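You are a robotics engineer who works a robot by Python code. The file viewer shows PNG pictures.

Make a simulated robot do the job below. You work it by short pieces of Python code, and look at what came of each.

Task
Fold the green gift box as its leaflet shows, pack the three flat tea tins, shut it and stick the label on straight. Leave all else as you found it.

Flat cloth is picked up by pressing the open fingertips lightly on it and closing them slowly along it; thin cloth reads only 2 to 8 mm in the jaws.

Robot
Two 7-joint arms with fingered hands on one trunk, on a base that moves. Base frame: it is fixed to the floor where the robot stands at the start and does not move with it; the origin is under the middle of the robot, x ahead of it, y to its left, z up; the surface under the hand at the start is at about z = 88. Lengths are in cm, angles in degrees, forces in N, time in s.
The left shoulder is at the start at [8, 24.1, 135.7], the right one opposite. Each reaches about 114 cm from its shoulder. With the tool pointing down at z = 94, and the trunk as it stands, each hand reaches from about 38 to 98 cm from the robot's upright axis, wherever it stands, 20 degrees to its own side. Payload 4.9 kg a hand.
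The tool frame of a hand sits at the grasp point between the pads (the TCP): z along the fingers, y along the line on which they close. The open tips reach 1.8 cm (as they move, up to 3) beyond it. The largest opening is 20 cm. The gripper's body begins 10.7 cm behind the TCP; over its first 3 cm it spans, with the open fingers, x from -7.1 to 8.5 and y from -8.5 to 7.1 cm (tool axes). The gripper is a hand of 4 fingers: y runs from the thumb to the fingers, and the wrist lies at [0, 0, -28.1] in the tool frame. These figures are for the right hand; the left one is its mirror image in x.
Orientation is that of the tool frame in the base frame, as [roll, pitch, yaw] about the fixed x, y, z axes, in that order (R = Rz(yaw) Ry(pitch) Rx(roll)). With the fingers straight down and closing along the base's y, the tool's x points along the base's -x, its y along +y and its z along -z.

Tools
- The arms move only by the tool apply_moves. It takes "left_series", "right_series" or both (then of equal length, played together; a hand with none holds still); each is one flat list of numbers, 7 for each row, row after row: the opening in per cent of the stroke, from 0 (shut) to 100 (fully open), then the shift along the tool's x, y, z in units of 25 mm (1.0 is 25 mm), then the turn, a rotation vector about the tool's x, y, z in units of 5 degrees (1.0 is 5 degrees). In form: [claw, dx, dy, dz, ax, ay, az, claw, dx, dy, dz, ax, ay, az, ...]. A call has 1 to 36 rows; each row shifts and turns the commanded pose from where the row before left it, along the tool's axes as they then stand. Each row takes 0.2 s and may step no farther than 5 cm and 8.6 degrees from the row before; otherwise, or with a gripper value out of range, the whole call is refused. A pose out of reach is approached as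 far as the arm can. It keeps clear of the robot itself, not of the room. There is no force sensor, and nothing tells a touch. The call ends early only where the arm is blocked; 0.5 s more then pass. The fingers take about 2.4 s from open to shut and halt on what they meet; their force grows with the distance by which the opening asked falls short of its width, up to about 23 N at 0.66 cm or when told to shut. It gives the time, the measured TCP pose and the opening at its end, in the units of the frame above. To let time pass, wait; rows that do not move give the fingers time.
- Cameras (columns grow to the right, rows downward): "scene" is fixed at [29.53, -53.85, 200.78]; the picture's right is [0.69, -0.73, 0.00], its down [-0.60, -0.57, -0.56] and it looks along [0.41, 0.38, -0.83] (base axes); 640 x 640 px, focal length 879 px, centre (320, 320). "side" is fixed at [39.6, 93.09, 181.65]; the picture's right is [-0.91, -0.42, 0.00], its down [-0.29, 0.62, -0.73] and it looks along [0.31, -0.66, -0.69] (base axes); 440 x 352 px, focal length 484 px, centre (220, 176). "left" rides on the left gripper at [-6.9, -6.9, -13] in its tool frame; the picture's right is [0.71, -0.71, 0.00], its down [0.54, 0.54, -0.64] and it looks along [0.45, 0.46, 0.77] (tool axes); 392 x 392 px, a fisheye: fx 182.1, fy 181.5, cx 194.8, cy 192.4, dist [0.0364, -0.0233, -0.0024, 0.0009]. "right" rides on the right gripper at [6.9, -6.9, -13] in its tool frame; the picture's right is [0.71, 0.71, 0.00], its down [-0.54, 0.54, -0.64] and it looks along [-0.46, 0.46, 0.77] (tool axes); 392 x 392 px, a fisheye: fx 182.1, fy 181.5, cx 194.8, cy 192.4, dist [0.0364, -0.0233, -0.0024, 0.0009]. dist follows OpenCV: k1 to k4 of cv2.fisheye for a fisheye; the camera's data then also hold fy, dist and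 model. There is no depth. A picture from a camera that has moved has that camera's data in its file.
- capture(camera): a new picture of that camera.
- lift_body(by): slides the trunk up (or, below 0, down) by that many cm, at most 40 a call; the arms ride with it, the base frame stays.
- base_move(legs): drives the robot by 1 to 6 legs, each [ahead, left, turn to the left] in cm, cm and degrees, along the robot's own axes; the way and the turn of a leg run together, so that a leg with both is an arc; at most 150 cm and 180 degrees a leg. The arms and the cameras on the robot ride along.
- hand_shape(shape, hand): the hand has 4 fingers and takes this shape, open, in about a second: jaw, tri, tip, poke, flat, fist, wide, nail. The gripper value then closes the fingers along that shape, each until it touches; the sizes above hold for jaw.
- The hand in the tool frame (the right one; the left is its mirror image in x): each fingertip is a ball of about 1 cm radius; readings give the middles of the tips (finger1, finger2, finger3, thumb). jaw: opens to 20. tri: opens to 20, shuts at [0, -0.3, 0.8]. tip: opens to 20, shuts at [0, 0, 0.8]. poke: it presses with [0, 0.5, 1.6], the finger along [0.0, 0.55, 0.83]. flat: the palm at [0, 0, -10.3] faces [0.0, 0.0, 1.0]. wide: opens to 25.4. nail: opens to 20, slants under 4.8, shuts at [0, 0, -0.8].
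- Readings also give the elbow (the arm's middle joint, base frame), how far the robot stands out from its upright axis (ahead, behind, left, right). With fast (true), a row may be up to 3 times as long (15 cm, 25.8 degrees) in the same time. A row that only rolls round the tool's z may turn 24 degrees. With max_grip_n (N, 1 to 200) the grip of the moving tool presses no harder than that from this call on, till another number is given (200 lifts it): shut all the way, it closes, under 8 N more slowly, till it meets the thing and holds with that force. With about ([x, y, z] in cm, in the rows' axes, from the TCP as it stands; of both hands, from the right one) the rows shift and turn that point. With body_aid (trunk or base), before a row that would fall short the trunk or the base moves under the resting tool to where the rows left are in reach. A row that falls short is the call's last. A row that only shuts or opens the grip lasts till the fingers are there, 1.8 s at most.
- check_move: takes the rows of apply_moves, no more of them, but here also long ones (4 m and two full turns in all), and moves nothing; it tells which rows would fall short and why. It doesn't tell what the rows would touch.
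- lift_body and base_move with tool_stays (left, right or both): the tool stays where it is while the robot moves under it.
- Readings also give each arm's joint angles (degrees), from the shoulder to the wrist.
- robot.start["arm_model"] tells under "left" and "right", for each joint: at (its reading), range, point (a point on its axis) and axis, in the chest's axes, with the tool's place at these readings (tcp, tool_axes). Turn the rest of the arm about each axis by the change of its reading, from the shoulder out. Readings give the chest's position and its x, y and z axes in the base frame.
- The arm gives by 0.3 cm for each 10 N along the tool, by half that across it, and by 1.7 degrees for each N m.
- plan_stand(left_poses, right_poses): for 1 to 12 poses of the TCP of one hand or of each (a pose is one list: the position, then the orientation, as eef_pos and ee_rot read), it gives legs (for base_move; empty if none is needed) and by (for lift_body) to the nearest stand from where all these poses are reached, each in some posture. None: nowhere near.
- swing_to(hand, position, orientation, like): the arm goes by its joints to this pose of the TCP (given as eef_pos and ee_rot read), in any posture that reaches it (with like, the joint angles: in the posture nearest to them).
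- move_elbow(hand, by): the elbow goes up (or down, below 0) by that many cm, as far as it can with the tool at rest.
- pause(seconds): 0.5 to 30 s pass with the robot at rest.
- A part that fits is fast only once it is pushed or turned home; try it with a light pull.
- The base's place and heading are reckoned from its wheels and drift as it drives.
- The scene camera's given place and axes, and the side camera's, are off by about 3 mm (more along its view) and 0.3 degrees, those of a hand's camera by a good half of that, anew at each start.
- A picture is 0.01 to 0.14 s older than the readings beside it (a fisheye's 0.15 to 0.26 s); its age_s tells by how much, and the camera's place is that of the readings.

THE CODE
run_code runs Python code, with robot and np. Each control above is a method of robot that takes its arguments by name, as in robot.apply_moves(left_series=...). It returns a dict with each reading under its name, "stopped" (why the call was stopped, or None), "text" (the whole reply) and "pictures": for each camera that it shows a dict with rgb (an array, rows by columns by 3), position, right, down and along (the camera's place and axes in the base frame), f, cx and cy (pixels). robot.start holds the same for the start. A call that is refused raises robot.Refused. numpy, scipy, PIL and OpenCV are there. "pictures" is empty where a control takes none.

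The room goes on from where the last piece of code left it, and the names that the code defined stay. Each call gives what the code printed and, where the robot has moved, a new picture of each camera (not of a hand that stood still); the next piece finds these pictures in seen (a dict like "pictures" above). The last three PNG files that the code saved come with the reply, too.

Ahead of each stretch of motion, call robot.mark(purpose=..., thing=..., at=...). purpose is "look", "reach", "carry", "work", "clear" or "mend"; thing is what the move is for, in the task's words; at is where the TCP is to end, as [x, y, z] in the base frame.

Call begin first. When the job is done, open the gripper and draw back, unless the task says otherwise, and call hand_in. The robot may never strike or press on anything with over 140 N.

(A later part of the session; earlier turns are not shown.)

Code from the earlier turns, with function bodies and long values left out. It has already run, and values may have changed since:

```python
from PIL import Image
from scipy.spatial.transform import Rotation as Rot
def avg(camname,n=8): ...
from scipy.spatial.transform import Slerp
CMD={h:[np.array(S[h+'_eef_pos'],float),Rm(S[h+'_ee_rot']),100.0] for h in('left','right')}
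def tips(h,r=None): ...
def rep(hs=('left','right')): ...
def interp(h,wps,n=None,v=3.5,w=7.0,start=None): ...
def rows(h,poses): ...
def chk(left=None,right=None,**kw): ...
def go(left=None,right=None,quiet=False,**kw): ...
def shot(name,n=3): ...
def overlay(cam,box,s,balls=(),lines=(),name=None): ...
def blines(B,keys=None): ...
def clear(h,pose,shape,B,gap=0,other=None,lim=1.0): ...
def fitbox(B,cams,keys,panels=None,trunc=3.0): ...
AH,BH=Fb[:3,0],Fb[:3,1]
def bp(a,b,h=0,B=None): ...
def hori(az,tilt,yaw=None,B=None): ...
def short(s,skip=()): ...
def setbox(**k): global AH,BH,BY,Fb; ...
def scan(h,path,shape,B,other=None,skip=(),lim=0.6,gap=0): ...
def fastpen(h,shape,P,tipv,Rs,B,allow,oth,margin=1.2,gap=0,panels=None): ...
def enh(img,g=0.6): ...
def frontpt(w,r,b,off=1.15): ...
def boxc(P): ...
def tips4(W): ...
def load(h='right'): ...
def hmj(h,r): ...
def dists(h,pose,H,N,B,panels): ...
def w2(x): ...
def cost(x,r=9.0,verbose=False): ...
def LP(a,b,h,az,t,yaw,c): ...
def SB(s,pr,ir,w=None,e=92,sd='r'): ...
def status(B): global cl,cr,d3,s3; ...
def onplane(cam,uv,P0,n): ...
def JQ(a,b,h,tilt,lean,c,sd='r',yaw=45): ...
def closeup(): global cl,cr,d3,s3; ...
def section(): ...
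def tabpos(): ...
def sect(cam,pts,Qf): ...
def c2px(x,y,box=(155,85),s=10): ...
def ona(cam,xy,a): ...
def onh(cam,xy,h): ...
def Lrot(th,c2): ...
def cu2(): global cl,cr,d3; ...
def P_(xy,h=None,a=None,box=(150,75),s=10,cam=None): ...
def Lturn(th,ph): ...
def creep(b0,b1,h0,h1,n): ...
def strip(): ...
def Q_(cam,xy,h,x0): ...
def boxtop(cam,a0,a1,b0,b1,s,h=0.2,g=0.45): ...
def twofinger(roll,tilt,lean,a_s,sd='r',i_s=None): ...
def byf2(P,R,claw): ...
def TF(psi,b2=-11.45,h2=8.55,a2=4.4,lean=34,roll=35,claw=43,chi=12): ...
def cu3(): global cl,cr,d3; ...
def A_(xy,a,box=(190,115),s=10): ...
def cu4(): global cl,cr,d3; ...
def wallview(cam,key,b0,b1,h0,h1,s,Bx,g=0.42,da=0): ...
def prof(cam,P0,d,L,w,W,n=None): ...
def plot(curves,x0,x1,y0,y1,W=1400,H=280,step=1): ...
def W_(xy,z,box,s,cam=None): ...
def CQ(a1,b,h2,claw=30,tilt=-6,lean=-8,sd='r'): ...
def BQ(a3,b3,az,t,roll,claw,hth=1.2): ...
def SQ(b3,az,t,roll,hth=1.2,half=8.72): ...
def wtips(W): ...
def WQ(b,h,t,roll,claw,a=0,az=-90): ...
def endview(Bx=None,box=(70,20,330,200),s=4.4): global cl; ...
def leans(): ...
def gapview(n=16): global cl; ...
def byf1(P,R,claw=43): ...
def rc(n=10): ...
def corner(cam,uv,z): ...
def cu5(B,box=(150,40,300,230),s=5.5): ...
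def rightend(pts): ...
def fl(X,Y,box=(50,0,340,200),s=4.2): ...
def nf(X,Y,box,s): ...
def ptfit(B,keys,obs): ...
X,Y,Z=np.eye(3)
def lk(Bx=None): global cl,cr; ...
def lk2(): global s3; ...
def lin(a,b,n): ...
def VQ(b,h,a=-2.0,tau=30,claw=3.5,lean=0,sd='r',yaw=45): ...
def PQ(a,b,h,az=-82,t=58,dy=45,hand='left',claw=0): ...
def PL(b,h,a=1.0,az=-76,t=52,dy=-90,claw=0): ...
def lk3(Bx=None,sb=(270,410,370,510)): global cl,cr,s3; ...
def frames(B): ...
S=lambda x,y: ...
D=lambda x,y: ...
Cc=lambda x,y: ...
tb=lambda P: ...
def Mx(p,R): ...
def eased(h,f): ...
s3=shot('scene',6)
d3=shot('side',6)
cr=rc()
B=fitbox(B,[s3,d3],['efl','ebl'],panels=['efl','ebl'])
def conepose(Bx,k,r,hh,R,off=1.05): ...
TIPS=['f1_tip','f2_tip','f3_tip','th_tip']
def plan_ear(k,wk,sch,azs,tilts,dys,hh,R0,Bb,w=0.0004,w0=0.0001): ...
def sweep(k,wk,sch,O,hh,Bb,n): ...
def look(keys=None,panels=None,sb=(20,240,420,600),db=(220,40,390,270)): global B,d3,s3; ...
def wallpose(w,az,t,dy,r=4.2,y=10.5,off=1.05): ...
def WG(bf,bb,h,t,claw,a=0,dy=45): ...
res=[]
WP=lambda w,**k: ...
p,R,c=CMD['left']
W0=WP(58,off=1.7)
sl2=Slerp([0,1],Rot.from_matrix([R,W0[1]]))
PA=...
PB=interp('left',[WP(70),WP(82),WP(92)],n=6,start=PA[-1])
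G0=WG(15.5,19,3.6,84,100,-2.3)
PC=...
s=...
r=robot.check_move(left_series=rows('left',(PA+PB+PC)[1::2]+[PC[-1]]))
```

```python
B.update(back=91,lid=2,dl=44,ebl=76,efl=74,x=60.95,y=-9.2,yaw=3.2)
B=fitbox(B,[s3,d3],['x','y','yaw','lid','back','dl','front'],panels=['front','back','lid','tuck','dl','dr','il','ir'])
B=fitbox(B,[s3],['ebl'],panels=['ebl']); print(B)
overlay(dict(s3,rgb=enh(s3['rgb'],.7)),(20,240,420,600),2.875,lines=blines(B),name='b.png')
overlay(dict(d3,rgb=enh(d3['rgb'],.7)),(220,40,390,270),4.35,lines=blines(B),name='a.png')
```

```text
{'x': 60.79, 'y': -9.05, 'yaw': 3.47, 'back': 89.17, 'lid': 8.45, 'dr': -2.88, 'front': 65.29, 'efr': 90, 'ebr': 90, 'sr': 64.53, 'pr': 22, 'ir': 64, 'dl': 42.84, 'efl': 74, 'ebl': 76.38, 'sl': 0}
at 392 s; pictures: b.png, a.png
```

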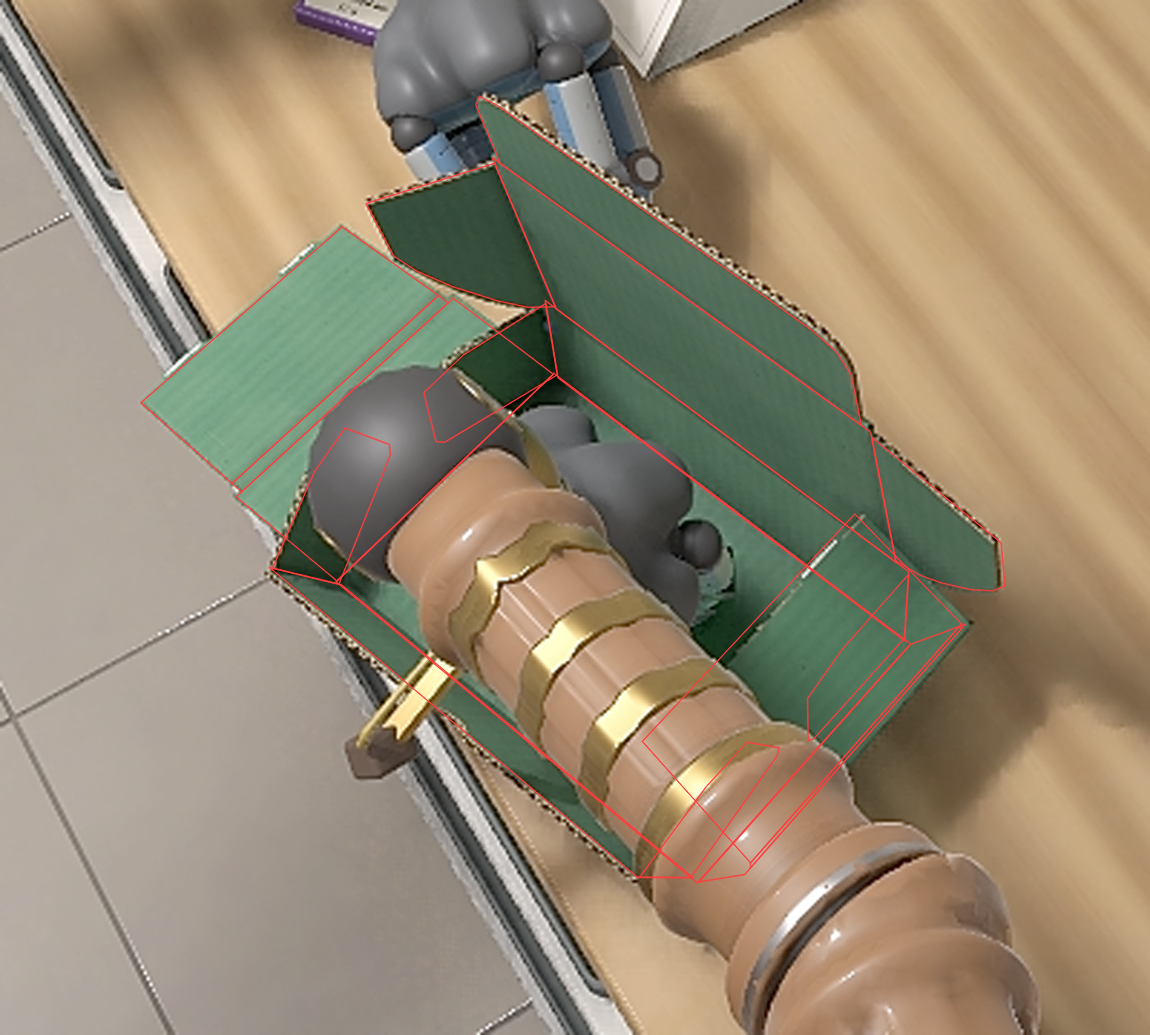

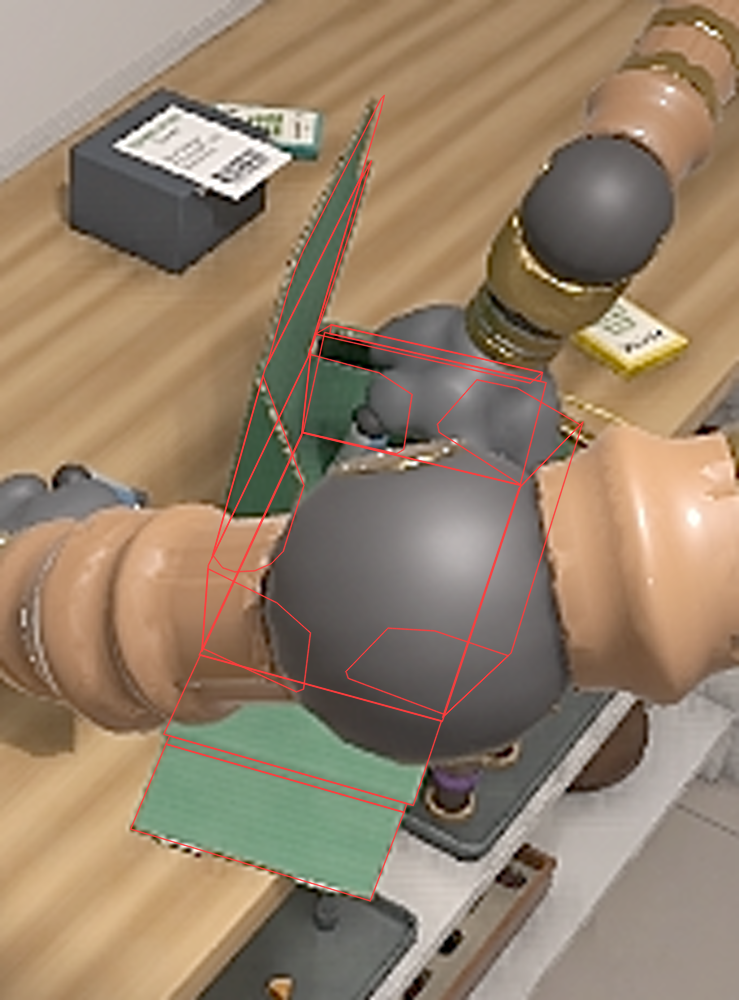

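```python
setbox(x=B['x'],y=B['y'],yaw=B['yaw'])
Bf=dict(B,back=74,lid=23); Bg=dict(B,back=80,lid=17)
p,R,c=CMD['left']; G0=WG(15.5,19,3.6,84,100,-2.0)
PC=interp('left',[[p+1.5*AH+5*BH+1.5*Z,R,3],[bp(6,23,12),hori(-98,68,-98-30),35],[bp(-0.5,21,13.5),hori(-84,80,-84+22),82],G0],n=19)
PD=interp('left',[WG(10.6,14.6,3.3,84,100,-1.9),WG(10.5,14.2,3.4,84,100,0.2),WG(10.5,10.6,3.5,84,100,0.6),WG(10.4,10.4,4.0,84,96,0)],n=14,start=PC[-1])
for i,P in enumerate(PC+PD):
    s=short(clear('left',P,'wide',Bf,gap=P[2]*.254,lim=0.6),[] if i<22 else ['th/front','th_tip/front','th/efl','th_tip/efl'])
    if s: print(i,s)
r=chk(PC+PD)
```

```text
0 f2_tip/back:0.2 f2_tip/ebl:0.2
28 f3_tip/back:0.3 f2/lid:0.4 f2_tip/lid:0.5 f3_tip/ebl:0.3 f2/dl:0.4 f2_tip/dl:0.5
29 f3/back:0.3 f3_tip/back:-0.1 f2/lid:-0.0 f2_tip/lid:0.4 f2/tuck:0.3 f2_tip/tuck:0.5 f3/ebl:0.2 f3_tip/ebl:-0.1 f2/dl:0.0 f2_tip/dl:0.5
30 f3/back:-0.3 f3_tip/back:-0.5 f2/lid:-0.3 f2_tip/lid:0.5 f2/tuck:0.1 f2_tip/tuck:0.5 f3/ebl:-0.3 f3_tip/ebl:-0.5 f2/dl:-0.3
31 f3/back:-0.5 f3_tip/back:-1.0 f2/lid:-0.7 f2_tip/lid:0.1 f2/tuck:-0.3 f2_tip/tuck:0.1 f3/ebl:-0.6 f3_tip/ebl:-1.0 f2/dl:-0.7 f2_tip/dl:0.5
32 f3/back:-0.1 f3_tip/back:-1.1 f2/lid:-1.0 f2_tip/lid:-0.4 f2/tuck:-0.7 f2_tip/tuck:-0.4 f3/ebl:-0.8 f3_tip/ebl:-1.1 f2/dl:-1.0 f2_tip/dl:0.1
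every row is in reach
left fingertips at the last pose, as now bent (base frame): [[59.7, -1.1, 101.6], [60.8, -1.4, 102.0], [60.5, -0.9, 100.7], [59.4, -1.1, 100.4]]
at 392 s; pictures: scene, side
```

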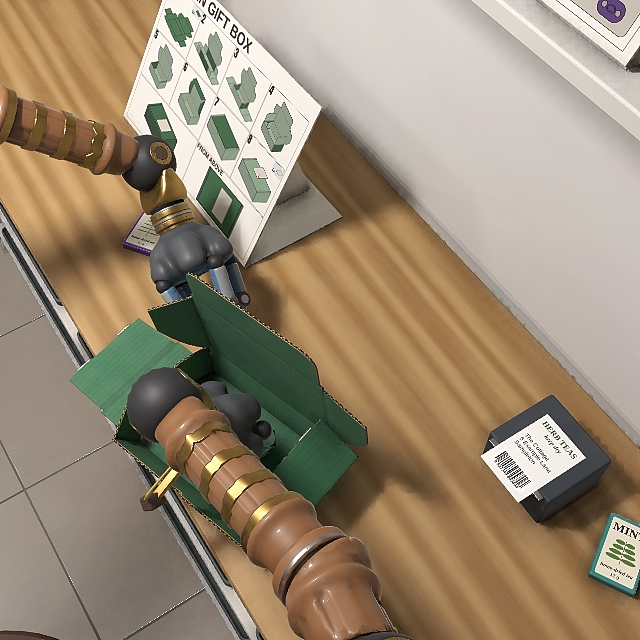

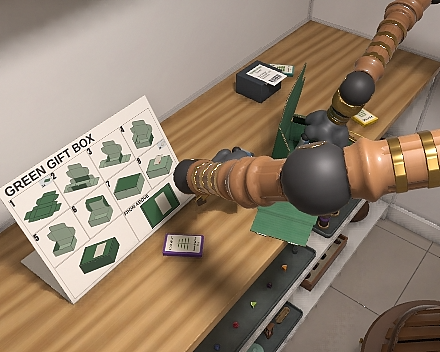

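```python
G0=WG(15.5,19,3.6,89,100,-2.0)
PC=interp('left',[[p+1.5*AH+5*BH+1.5*Z,R,3],[bp(6,23,12),hori(-98,68,-98-30),35],[bp(-0.5,21,13.5),hori(-84,82,-84+22),82],G0],n=19)
robot.mark(purpose='reach',thing='front and back walls of the gift box',at=G0[0].round(1).tolist())
go(left=PC)
B.update(back=75,lid=22); look(['x','y','yaw','lid','back','dl','front'],['front','back','lid','tuck','dl','dr','il','ir'])
cl=avg('left',6); overlay(dict(cl,rgb=enh(cl['rgb'],.5)),(0,0,392,300),3,balls=tips('left'),lines=blines(B,['ebl','back','efl','front','ir']),name='c.png'); print(boxc(tips('left')).round(1))
```

```text
t 396.5 stopped None
left wide p [ 58.01   6.86 101.41] err [-0.   -0.11  0.14] rerr [ 0.26  0.08 -0.35] gap 12.69 q [59.0, 72.6, -135.8, 98.7, 31.0, 41.3, 66.3] elb [31.79, 58.39, 129.48]
   tips tool [[-7.22, -0.02, 0.79], [-0.02, 7.21, 0.85], [7.28, 0.01, 0.79], [-0.02, -7.3, 0.79]]
   tips base [[53.24, 4.78, 106.48], [63.18, 7.11, 106.5], [63.18, 7.41, 96.25], [53.13, 4.99, 96.25]]
{'x': 61.09, 'y': -9.2, 'yaw': 3.55, 'lid': 20.21, 'back': 74.17, 'dl': 42.51, 'front': 63.17}
[[-6.7 14.3 18.4]
 [ 3.4 16.  18.4]
 [ 3.4 16.3  8.2]
 [-6.8 14.5  8.1]]
at 398 s; pictures: scene, left, side, b.png, a.png, c.png
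```

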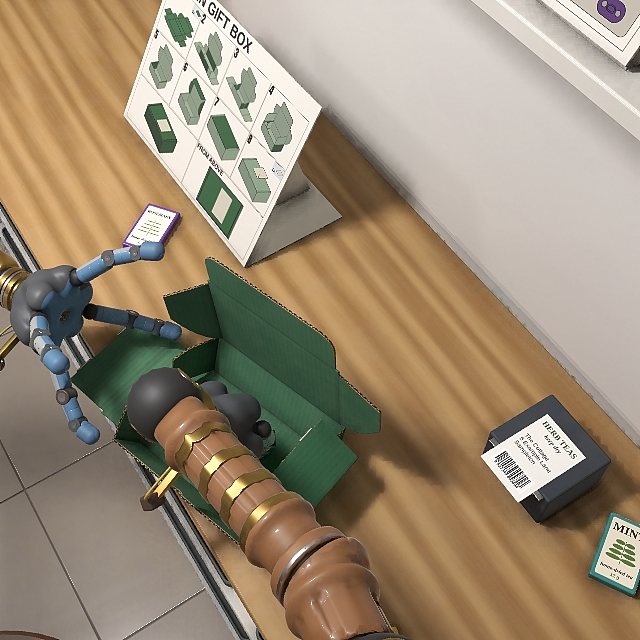

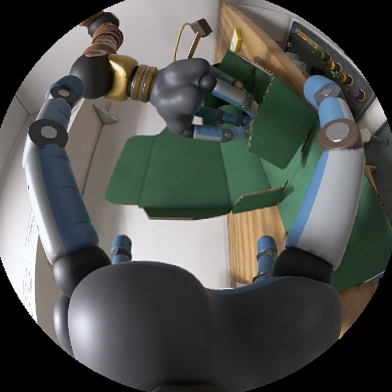

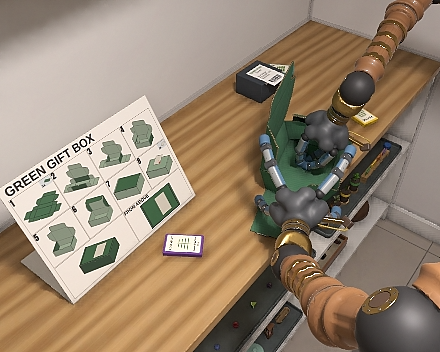

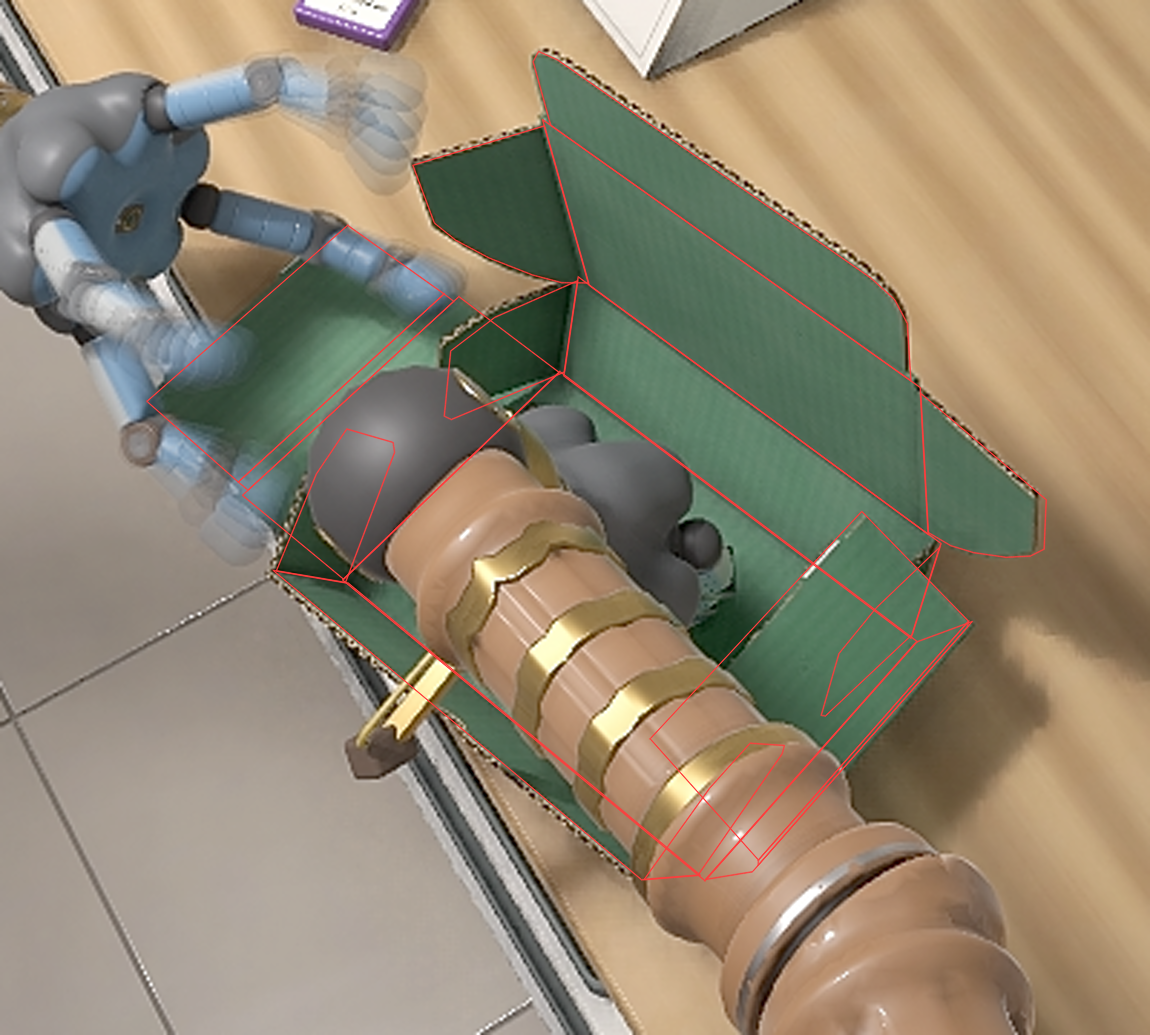

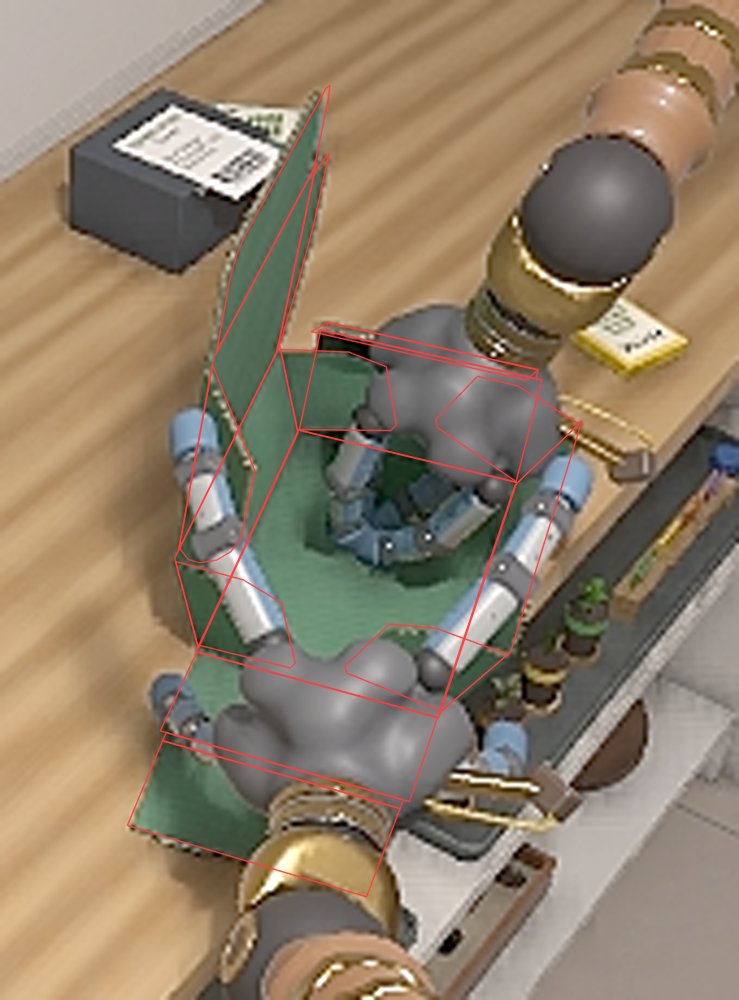

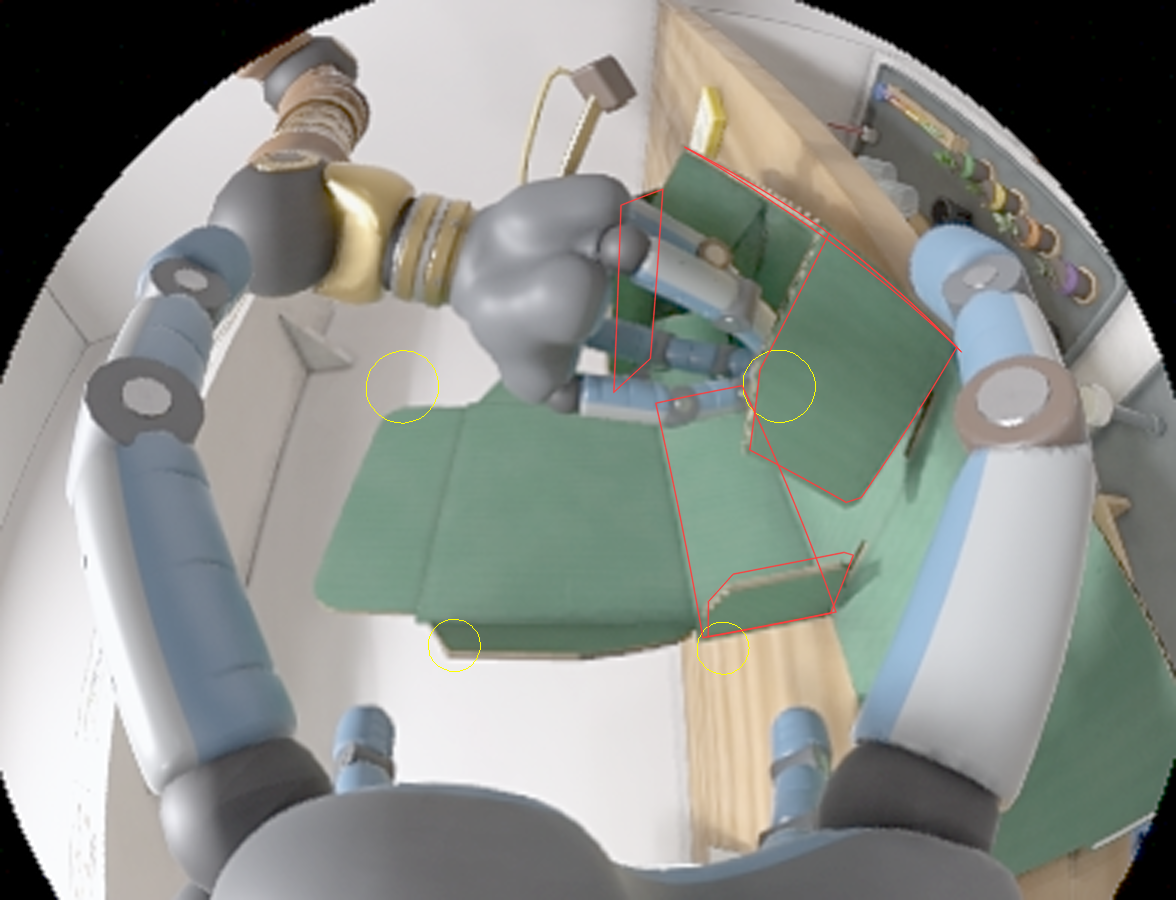

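```python
setbox(x=B['x'],y=B['y'],yaw=B['yaw']); B.update(ebl=70)
PD=interp('left',[WG(10.6,14.6,3.3,89,100,-2.0),WG(10.5,14.2,3.4,90,100,0.4),WG(10.5,10.7,3.5,90,100,0.8),WG(10.4,10.4,4.0,90,98,0.25)],n=15)
for i,P in enumerate(PD):
    s=short(clear('left',P,'wide',B,gap=P[2]*.254,lim=0.5),[] if i<4 else ['th/front','th_tip/front','th/efl','th_tip/efl'])
    if s: print(i,s)
robot.mark(purpose='work',thing='front and back walls of the gift box',at=PD[-1][0].round(1).tolist())
go(left=PD)
B.update(back=82,lid=15,front=84); look(['x','y','yaw','lid','back','dl','front'],['front','back','lid','tuck','dl','dr','il','ir','efl','ebl'])
cl=avg('left',6); overlay(dict(cl,rgb=enh(cl['rgb'],.5)),(100,0,392,300),3.4,balls=tips('left'),lines=blines(B,['ebl','back','efl','front','ir']),name='c.png'); print(boxc(tips('left')).round(1))
```

```text
11 f3_tip/back:0.2 f3/ebl:0.5 f3_tip/ebl:0.2
12 f3/back:-0.0 f3_tip/back:-0.2 f3/ebl:-0.0 f3_tip/ebl:-0.2
13 f3/back:-0.4 f3_tip/back:-0.6 f2/lid:0.5 f2_tip/lid:0.2 f2_tip/tuck:0.4 f3/ebl:-0.4 f3_tip/ebl:-0.6 f2/dl:0.3 f2_tip/dl:0.3
14 f3/back:-0.3 f3_tip/back:-1.0 f2/lid:0.3 f2_tip/lid:-0.1 f2_tip/tuck:0.0 f3/ebl:-0.7 f3_tip/ebl:-1.0 f2/dl:0.0 f2_tip/dl:0.1
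t 401.2 stopped None
left wide p [ 60.55   0.48 101.57] err [-0.19  0.01  0.06] rerr [ 0.5  -0.07 -0.14] gap 23.8 q [45.3, 74.0, -133.5, 89.4, 29.8, 48.3, 73.0] elb [39.92, 51.97, 130.58]
   tips tool [[-11.87, 0.06, 0.03], [-0.06, 11.77, 0.12], [12.47, 0.11, -0.28], [0.03, -12.59, -0.48]]
   tips base [[52.21, -0.12, 109.99], [68.81, 0.78, 109.95], [69.42, 1.36, 92.85], [51.67, 0.51, 92.64]]
{'x': 60.99, 'y': -9.56, 'yaw': 3.72, 'lid': 20.18, 'back': 85.52, 'dl': 40.63, 'front': 93.8}
[[-8.3  9.6 21.9]
 [ 8.3  9.5 21.8]
 [ 9.  10.   4.7]
 [-8.8 10.3  4.5]]
at 401 s; pictures: scene, left, side, b.png, a.png, c.png
```

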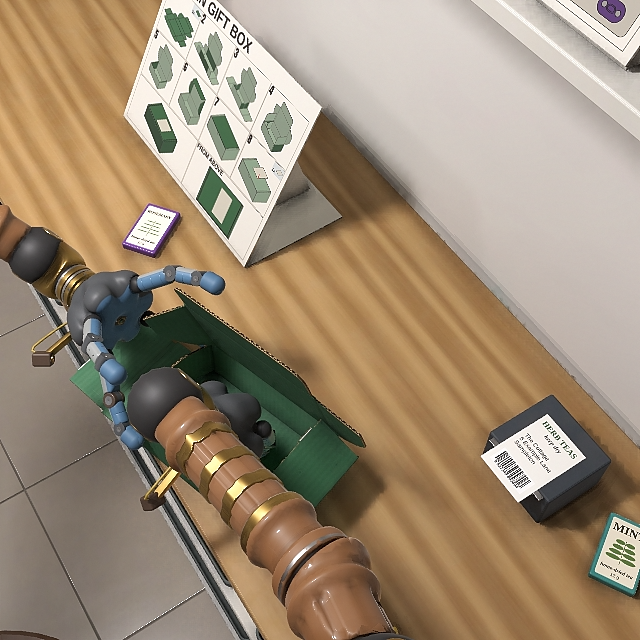

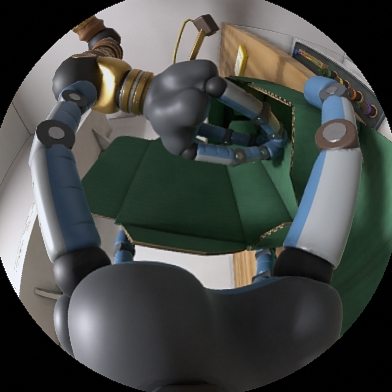

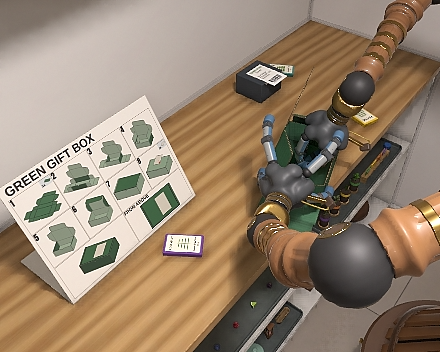

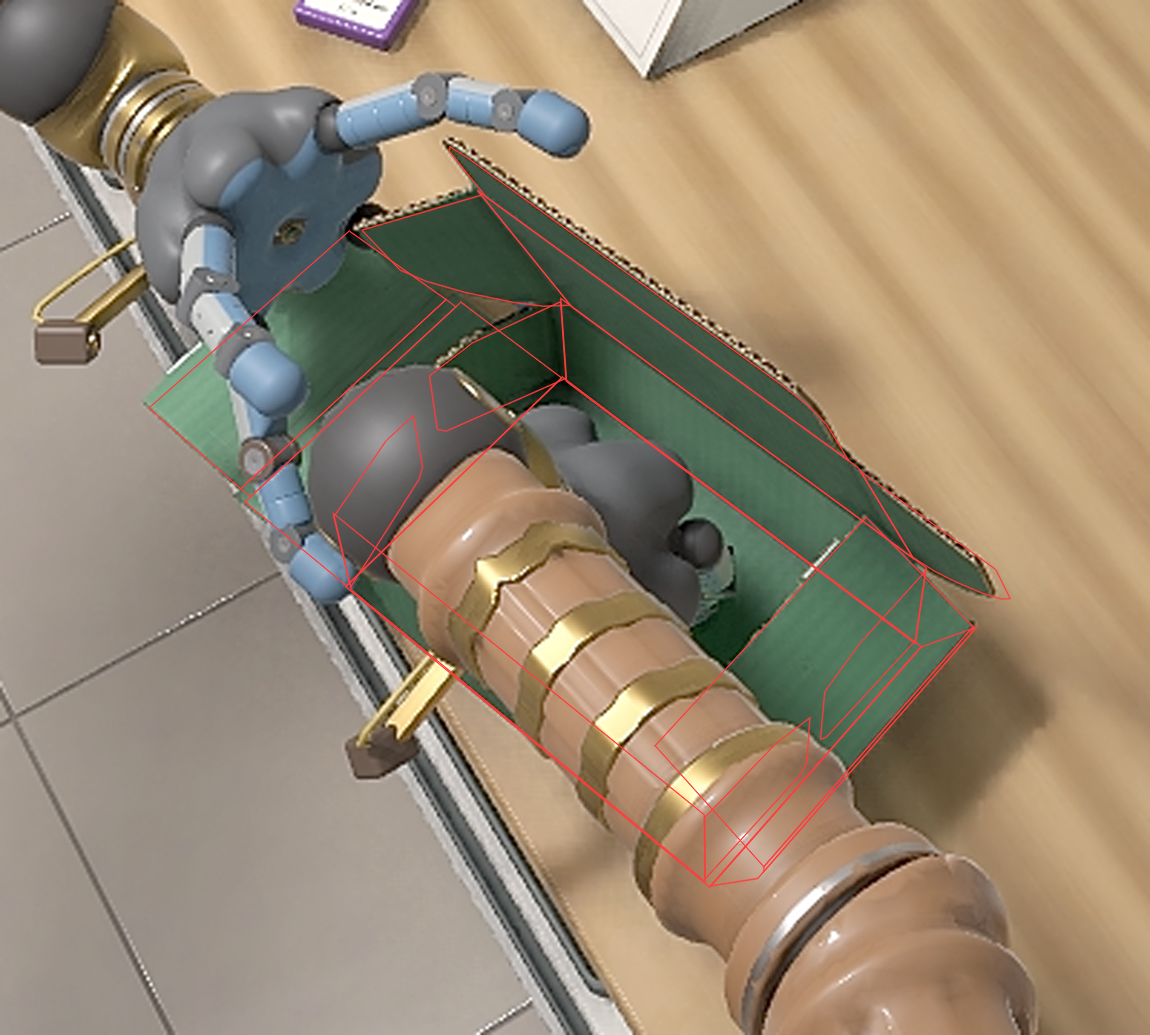

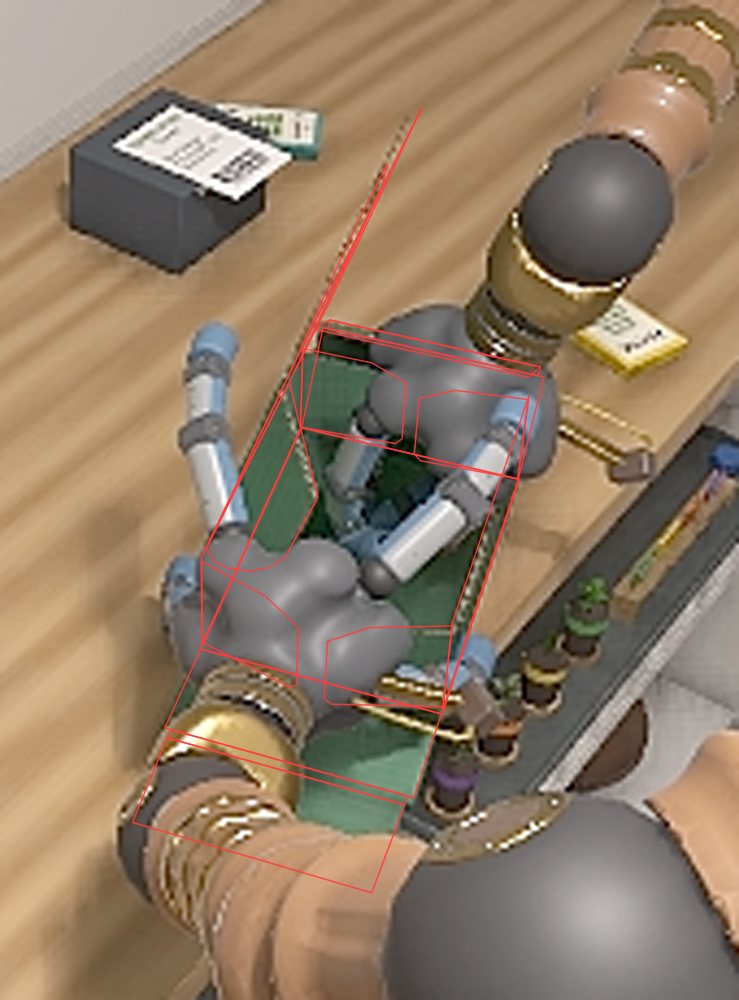

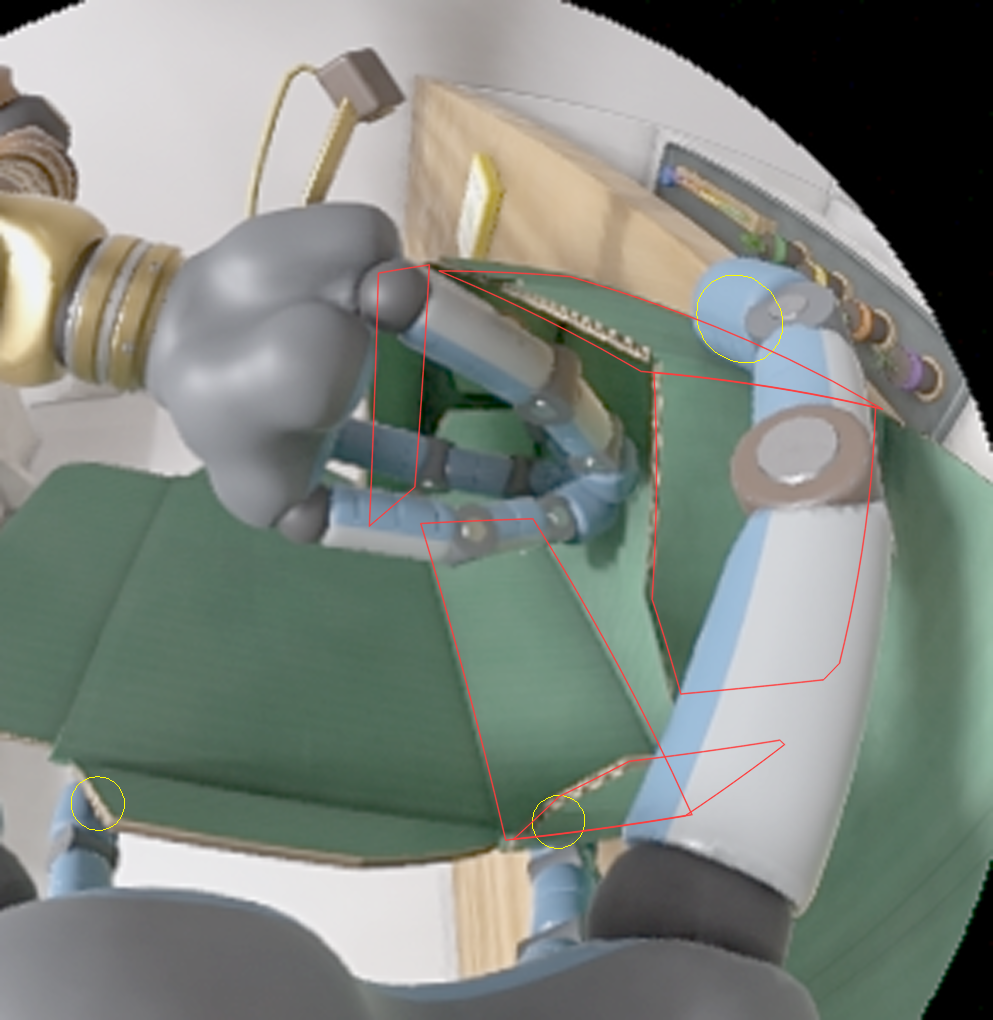

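```python
setbox(x=61.0,y=-9.35,yaw=3.6); B.update(x=61.0,y=-9.35,yaw=3.6,front=90,back=86,lid=20)
def T1(psi,a,b,h,**k):
    W=TF(psi,**k); return [W[0]+bp(a,b,h)-tips4(W)[0],W[1],W[2]]
p,R,c=CMD['right']; Wt=T1(-20,-4.5,-10.9,13.0)
print(np.degrees(Rot.from_matrix(R.T@Wt[1]).magnitude()))
RA=interp('right',[[p+3.5*Z-0.3*AH,R,0],[p+8*Z-1.8*AH,R,43],[bp(-3,-6,17.5),Slerp([0,1],Rot.from_matrix([R,Wt[1]]))(.6).as_matrix(),43],Wt],n=14)
for P in RA[2:]: P[2]=43
oL=('left',CMD['left'],'wide',23.8)
for i,P in enumerate(RA):
    for g in({0,8.6} if i>=3 else {0}):
        s=short(clear('right',P,'jaw',B,gap=g,lim=0.6,other=oL),['_tip/base','_tip/table'])
        if s: print(i,g,s)
print('--')
for f1,st in(((-4.2,-10.5,11),(64,22,64)),((-3.2,-8.7,8.4),(78,35,70)),((-1.9,-7.6,6.4),(87,42,84)),((-1.0,-7.9,5.2),(88,48,100))):
    W=T1(-20,*f1); print(boxc(tips4(W)).round(1).tolist(),clear('right',W,'jaw',dict(B,sr=st[0],pr=st[1],ir=st[2]),gap=8.6,lim=0.5,other=oL))
r=chk(right=RA)
```

```text
35.414299176637115
--
[[-4.2, -10.5, 10.9], [1.1, -13.8, 15.0], [-3.2, -19.9, 15.6], [-8.5, -16.6, 11.5]] f1_tip/ir:-0.3
[[-3.2, -8.7, 8.3], [2.1, -12.0, 12.4], [-2.2, -18.1, 13.0], [-7.5, -14.8, 8.9]] f1_tip/ir:-0.4
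[[-1.9, -7.6, 6.3], [3.4, -10.9, 10.4], [-0.9, -17.0, 11.0], [-6.2, -13.7, 6.9]] th_tip/sr:0.0 th/pr:0.2 th_tip/pr:0.0 f1_tip/ir:-0.1 th/ir:0.2 th_tip/ir:0.2
[[-1.0, -7.9, 5.1], [4.3, -11.2, 9.2], [0.0, -17.3, 9.8], [-5.3, -14.0, 5.7]] th/front:0.5 th/efr:0.4 th/sr:-0.2 th_tip/sr:0.1 f2_tip/pr:0.4 th/pr:-0.2 th_tip/pr:0.1 f1_tip/ir:0.5 f2_tip/ir:0.4 th/ir:0.1
every row is in reach
right fingertips at the last pose, as now bent (base frame): [[57.9, -24.2, 103.0], [58.8, -24.8, 103.8], [58.2, -26.0, 103.8], [57.3, -25.4, 103.2]]
at 401 s; pictures: scene, side
```

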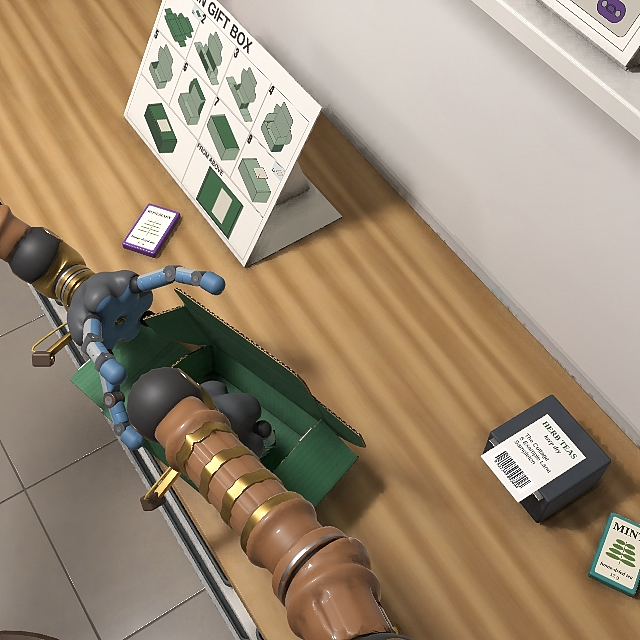

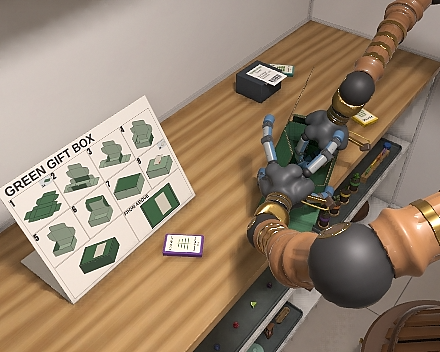

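```python
robot.mark(purpose='reach',thing='right inner side panel',at=RA[-1][0].round(1).tolist())
go(right=RA); rep(['left'])
def lk4(fit=False):
    global cr,cl,s3,B
    cr=rc(); cl=avg('left',8); s3=shot('scene',6)
    print('L',boxc(tips('left')).round(2).tolist()[2:]); print('R',boxc(tips('right')).round(2).tolist(),'cmd',boxc(tips4(CMD['right'])).round(2).tolist()[:2])
    im=overlay(dict(cl,rgb=enh(cl['rgb'],.42)),(190,55,300,175),9,lines=blines(B,['ir','sr','front','back'])); Image.fromarray(np.rot90(im,-1)).save('a.png')
    overlay(dict(cr,rgb=enh(cr['rgb'],.45)),(100,10,330,230),4.8,balls=tips('right'),lines=blines(B,['sr','pr','ir','front']),name='c.png')
    overlay(dict(s3,rgb=enh(s3['rgb'],.55)),(255,395,385,515),8,balls=tips('right'),lines=blines(B,['sr','pr','ir','back']),name='b.png')
lk4()
```

```text
t 404.5 stopped None
right jaw p [ 57.53 -24.87 104.18] err [-0.1   0.03  0.12] rerr [-0.05  0.11  0.34] gap 8.58 q [50.7, 79.3, -113.2, 133.3, 38.2, -100.5, 71.0] elb [38.39, -55.24, 135.65]
   tips tool [[5.21, 0.0, 0.84], [0.03, 5.28, 0.87], [-5.25, -0.05, 0.86], [-0.07, -5.28, 0.88]]
   tips base [[57.07, -20.56, 101.16], [62.58, -23.41, 105.2], [58.7, -29.81, 105.78], [53.26, -26.96, 101.72]]
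t 404.5 stopped None
left wide p [ 60.66   0.36 101.6 ] err [-0.08 -0.11  0.09] rerr [ 0.56  0.14 -0.32] gap 23.65 q [45.4, 74.0, -133.4, 89.6, 29.9, 48.1, 72.9] elb [39.92, 51.97, 130.58]
   tips tool [[-12.79, 0.02, -0.41], [-0.01, 12.98, -0.36], [12.79, -0.03, -0.48], [0.08, -12.91, -0.52]]
   tips base [[51.64, 0.17, 110.68], [69.82, 1.15, 110.77], [69.62, 1.44, 92.52], [51.55, 0.46, 92.44]]
L [[9.28, 10.22, 4.42], [-8.81, 10.38, 4.34]]
R [[-4.62, -10.94, 13.06], [0.69, -14.13, 17.1], [-3.58, -20.27, 17.68], [-8.83, -17.09, 13.62]] cmd [[-4.5, -10.9, 12.9], [0.81, -14.22, 17.03]]
at 404 s; pictures: scene, right, side, a.png, c.png, b.png
```

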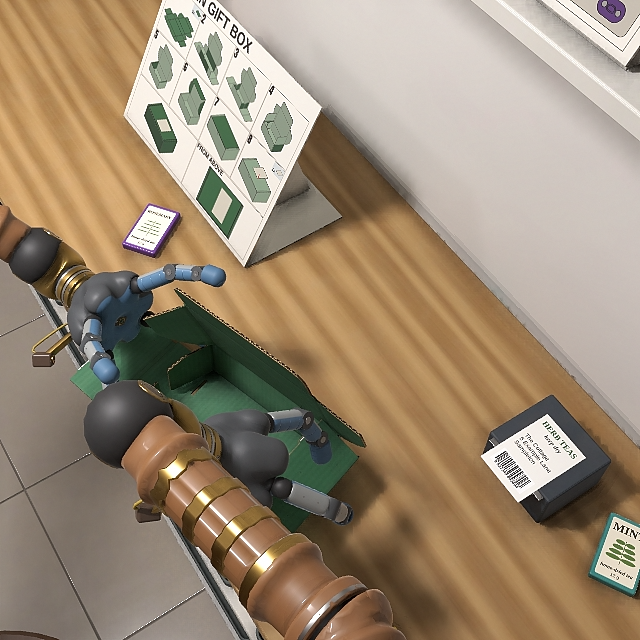

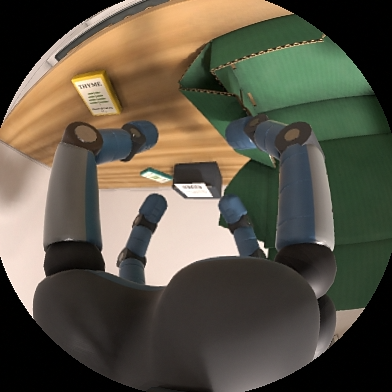

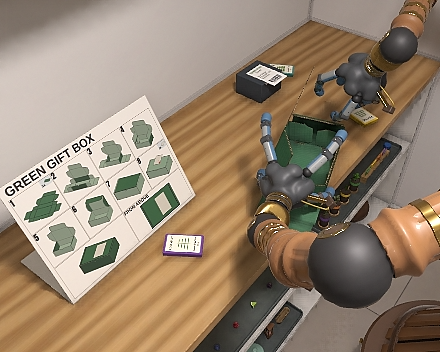

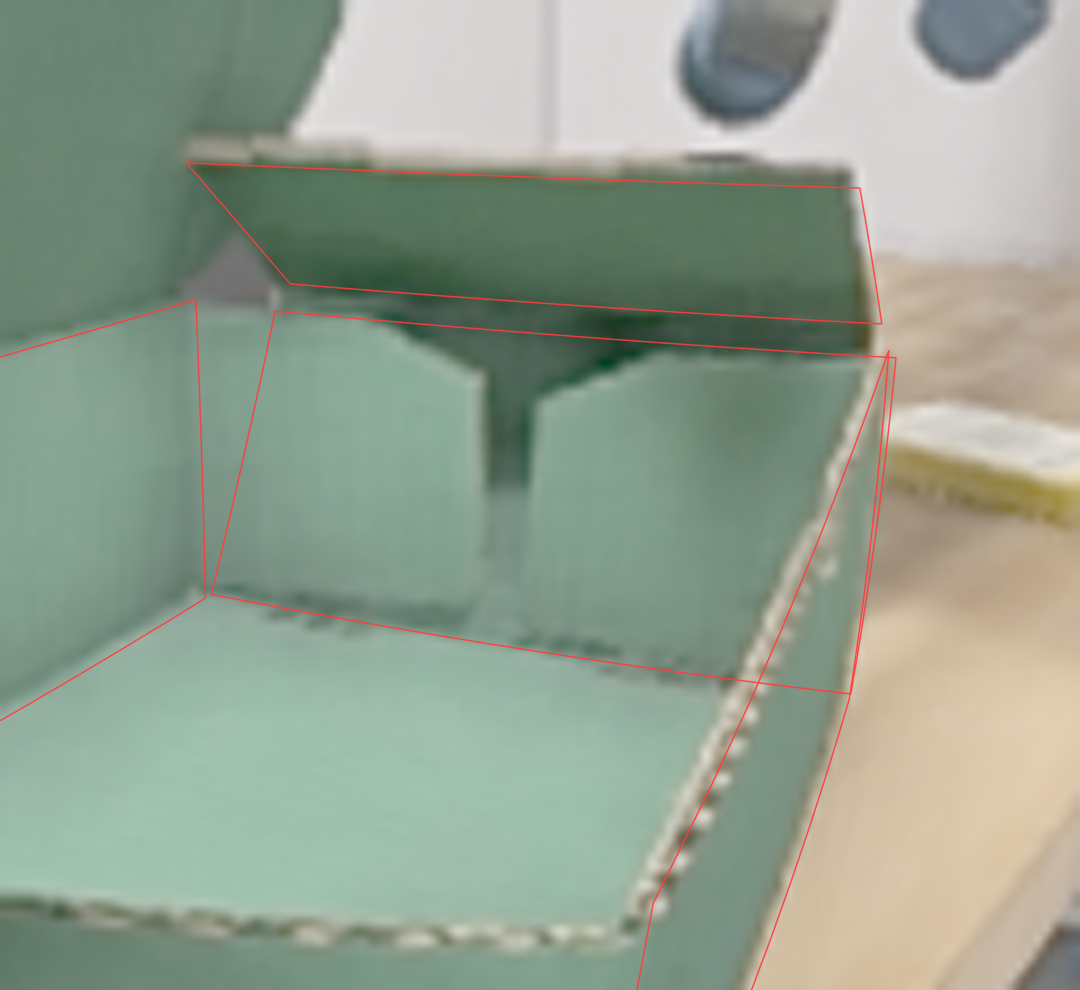

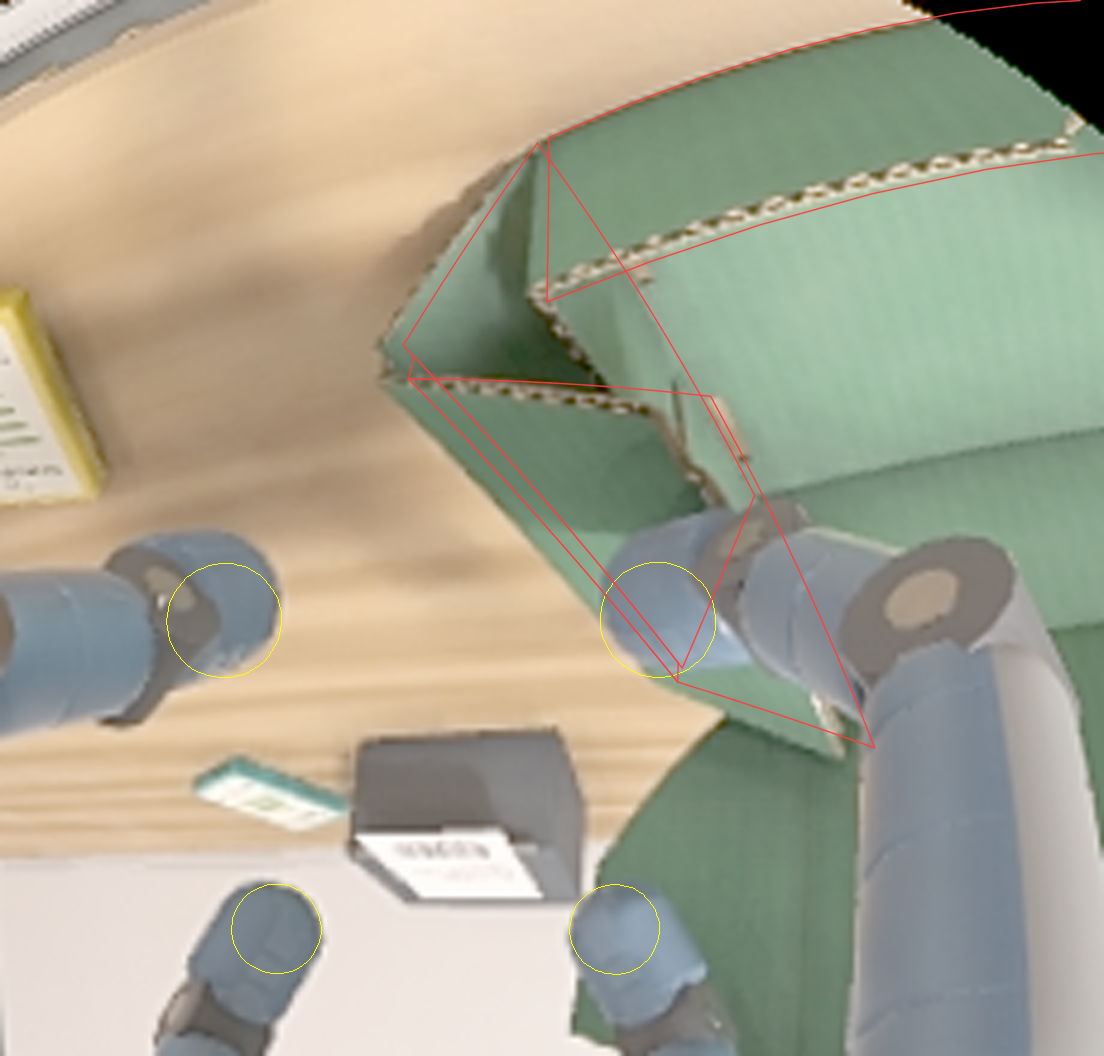

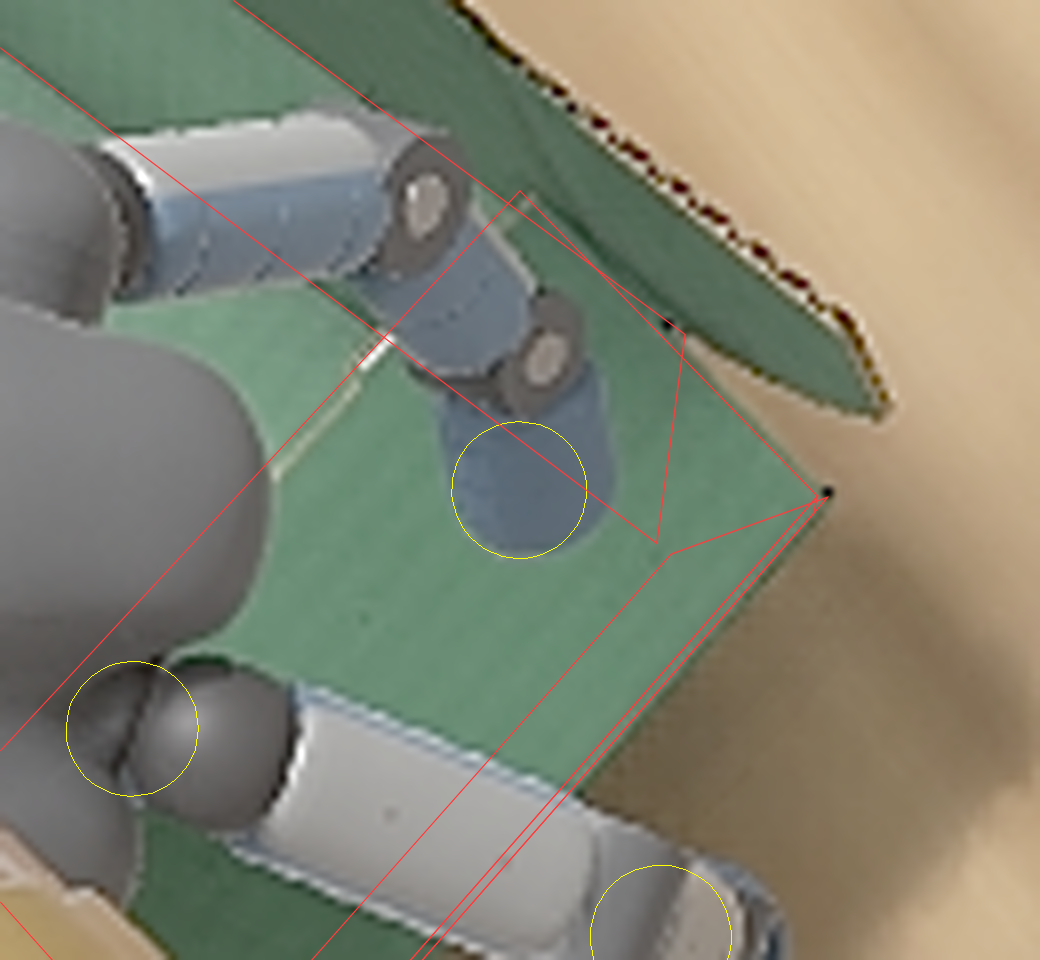

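```python
RB=interp('right',[T1(-20,-4.2,-10.7,11.0),T1(-20,-3.2,-8.8,8.4),T1(-20,-1.9,-7.7,6.5),T1(-20,-0.8,-7.9,5.4)],n=12)
robot.mark(purpose='work',thing='right inner side panel',at=RB[-1][0].round(1).tolist())
go(right=RB); B.update(sr=88,pr=45,ir=98); lk4()
```

```text
t 407.3 stopped None
right jaw p [ 60.22 -21.54  98.1 ] err [-0.91  0.13  1.64] rerr [-1.21  3.8   1.32] gap 8.34 q [44.0, 75.4, -114.7, 122.0, 38.8, -97.0, 67.9] elb [41.43, -51.1, 132.56]
   tips tool [[3.61, 0.52, 0.19], [-0.04, 4.01, 0.51], [-4.02, -0.04, 0.44], [-0.05, -4.96, 0.48]]
   tips base [[60.03, -18.29, 96.45], [64.03, -20.36, 98.76], [61.17, -25.2, 99.53], [55.96, -23.48, 96.38]]
L [[9.8, 10.66, 4.04], [-9.18, 10.84, 3.91]]
R [[-1.53, -8.86, 8.35], [2.33, -11.18, 10.66], [-0.83, -15.83, 11.43], [-5.91, -13.78, 8.28]] cmd [[-0.8, -7.9, 5.3], [4.51, -11.22, 9.43]]
at 408 s; pictures: scene, right, left, side, a.png, c.png, b.png
```

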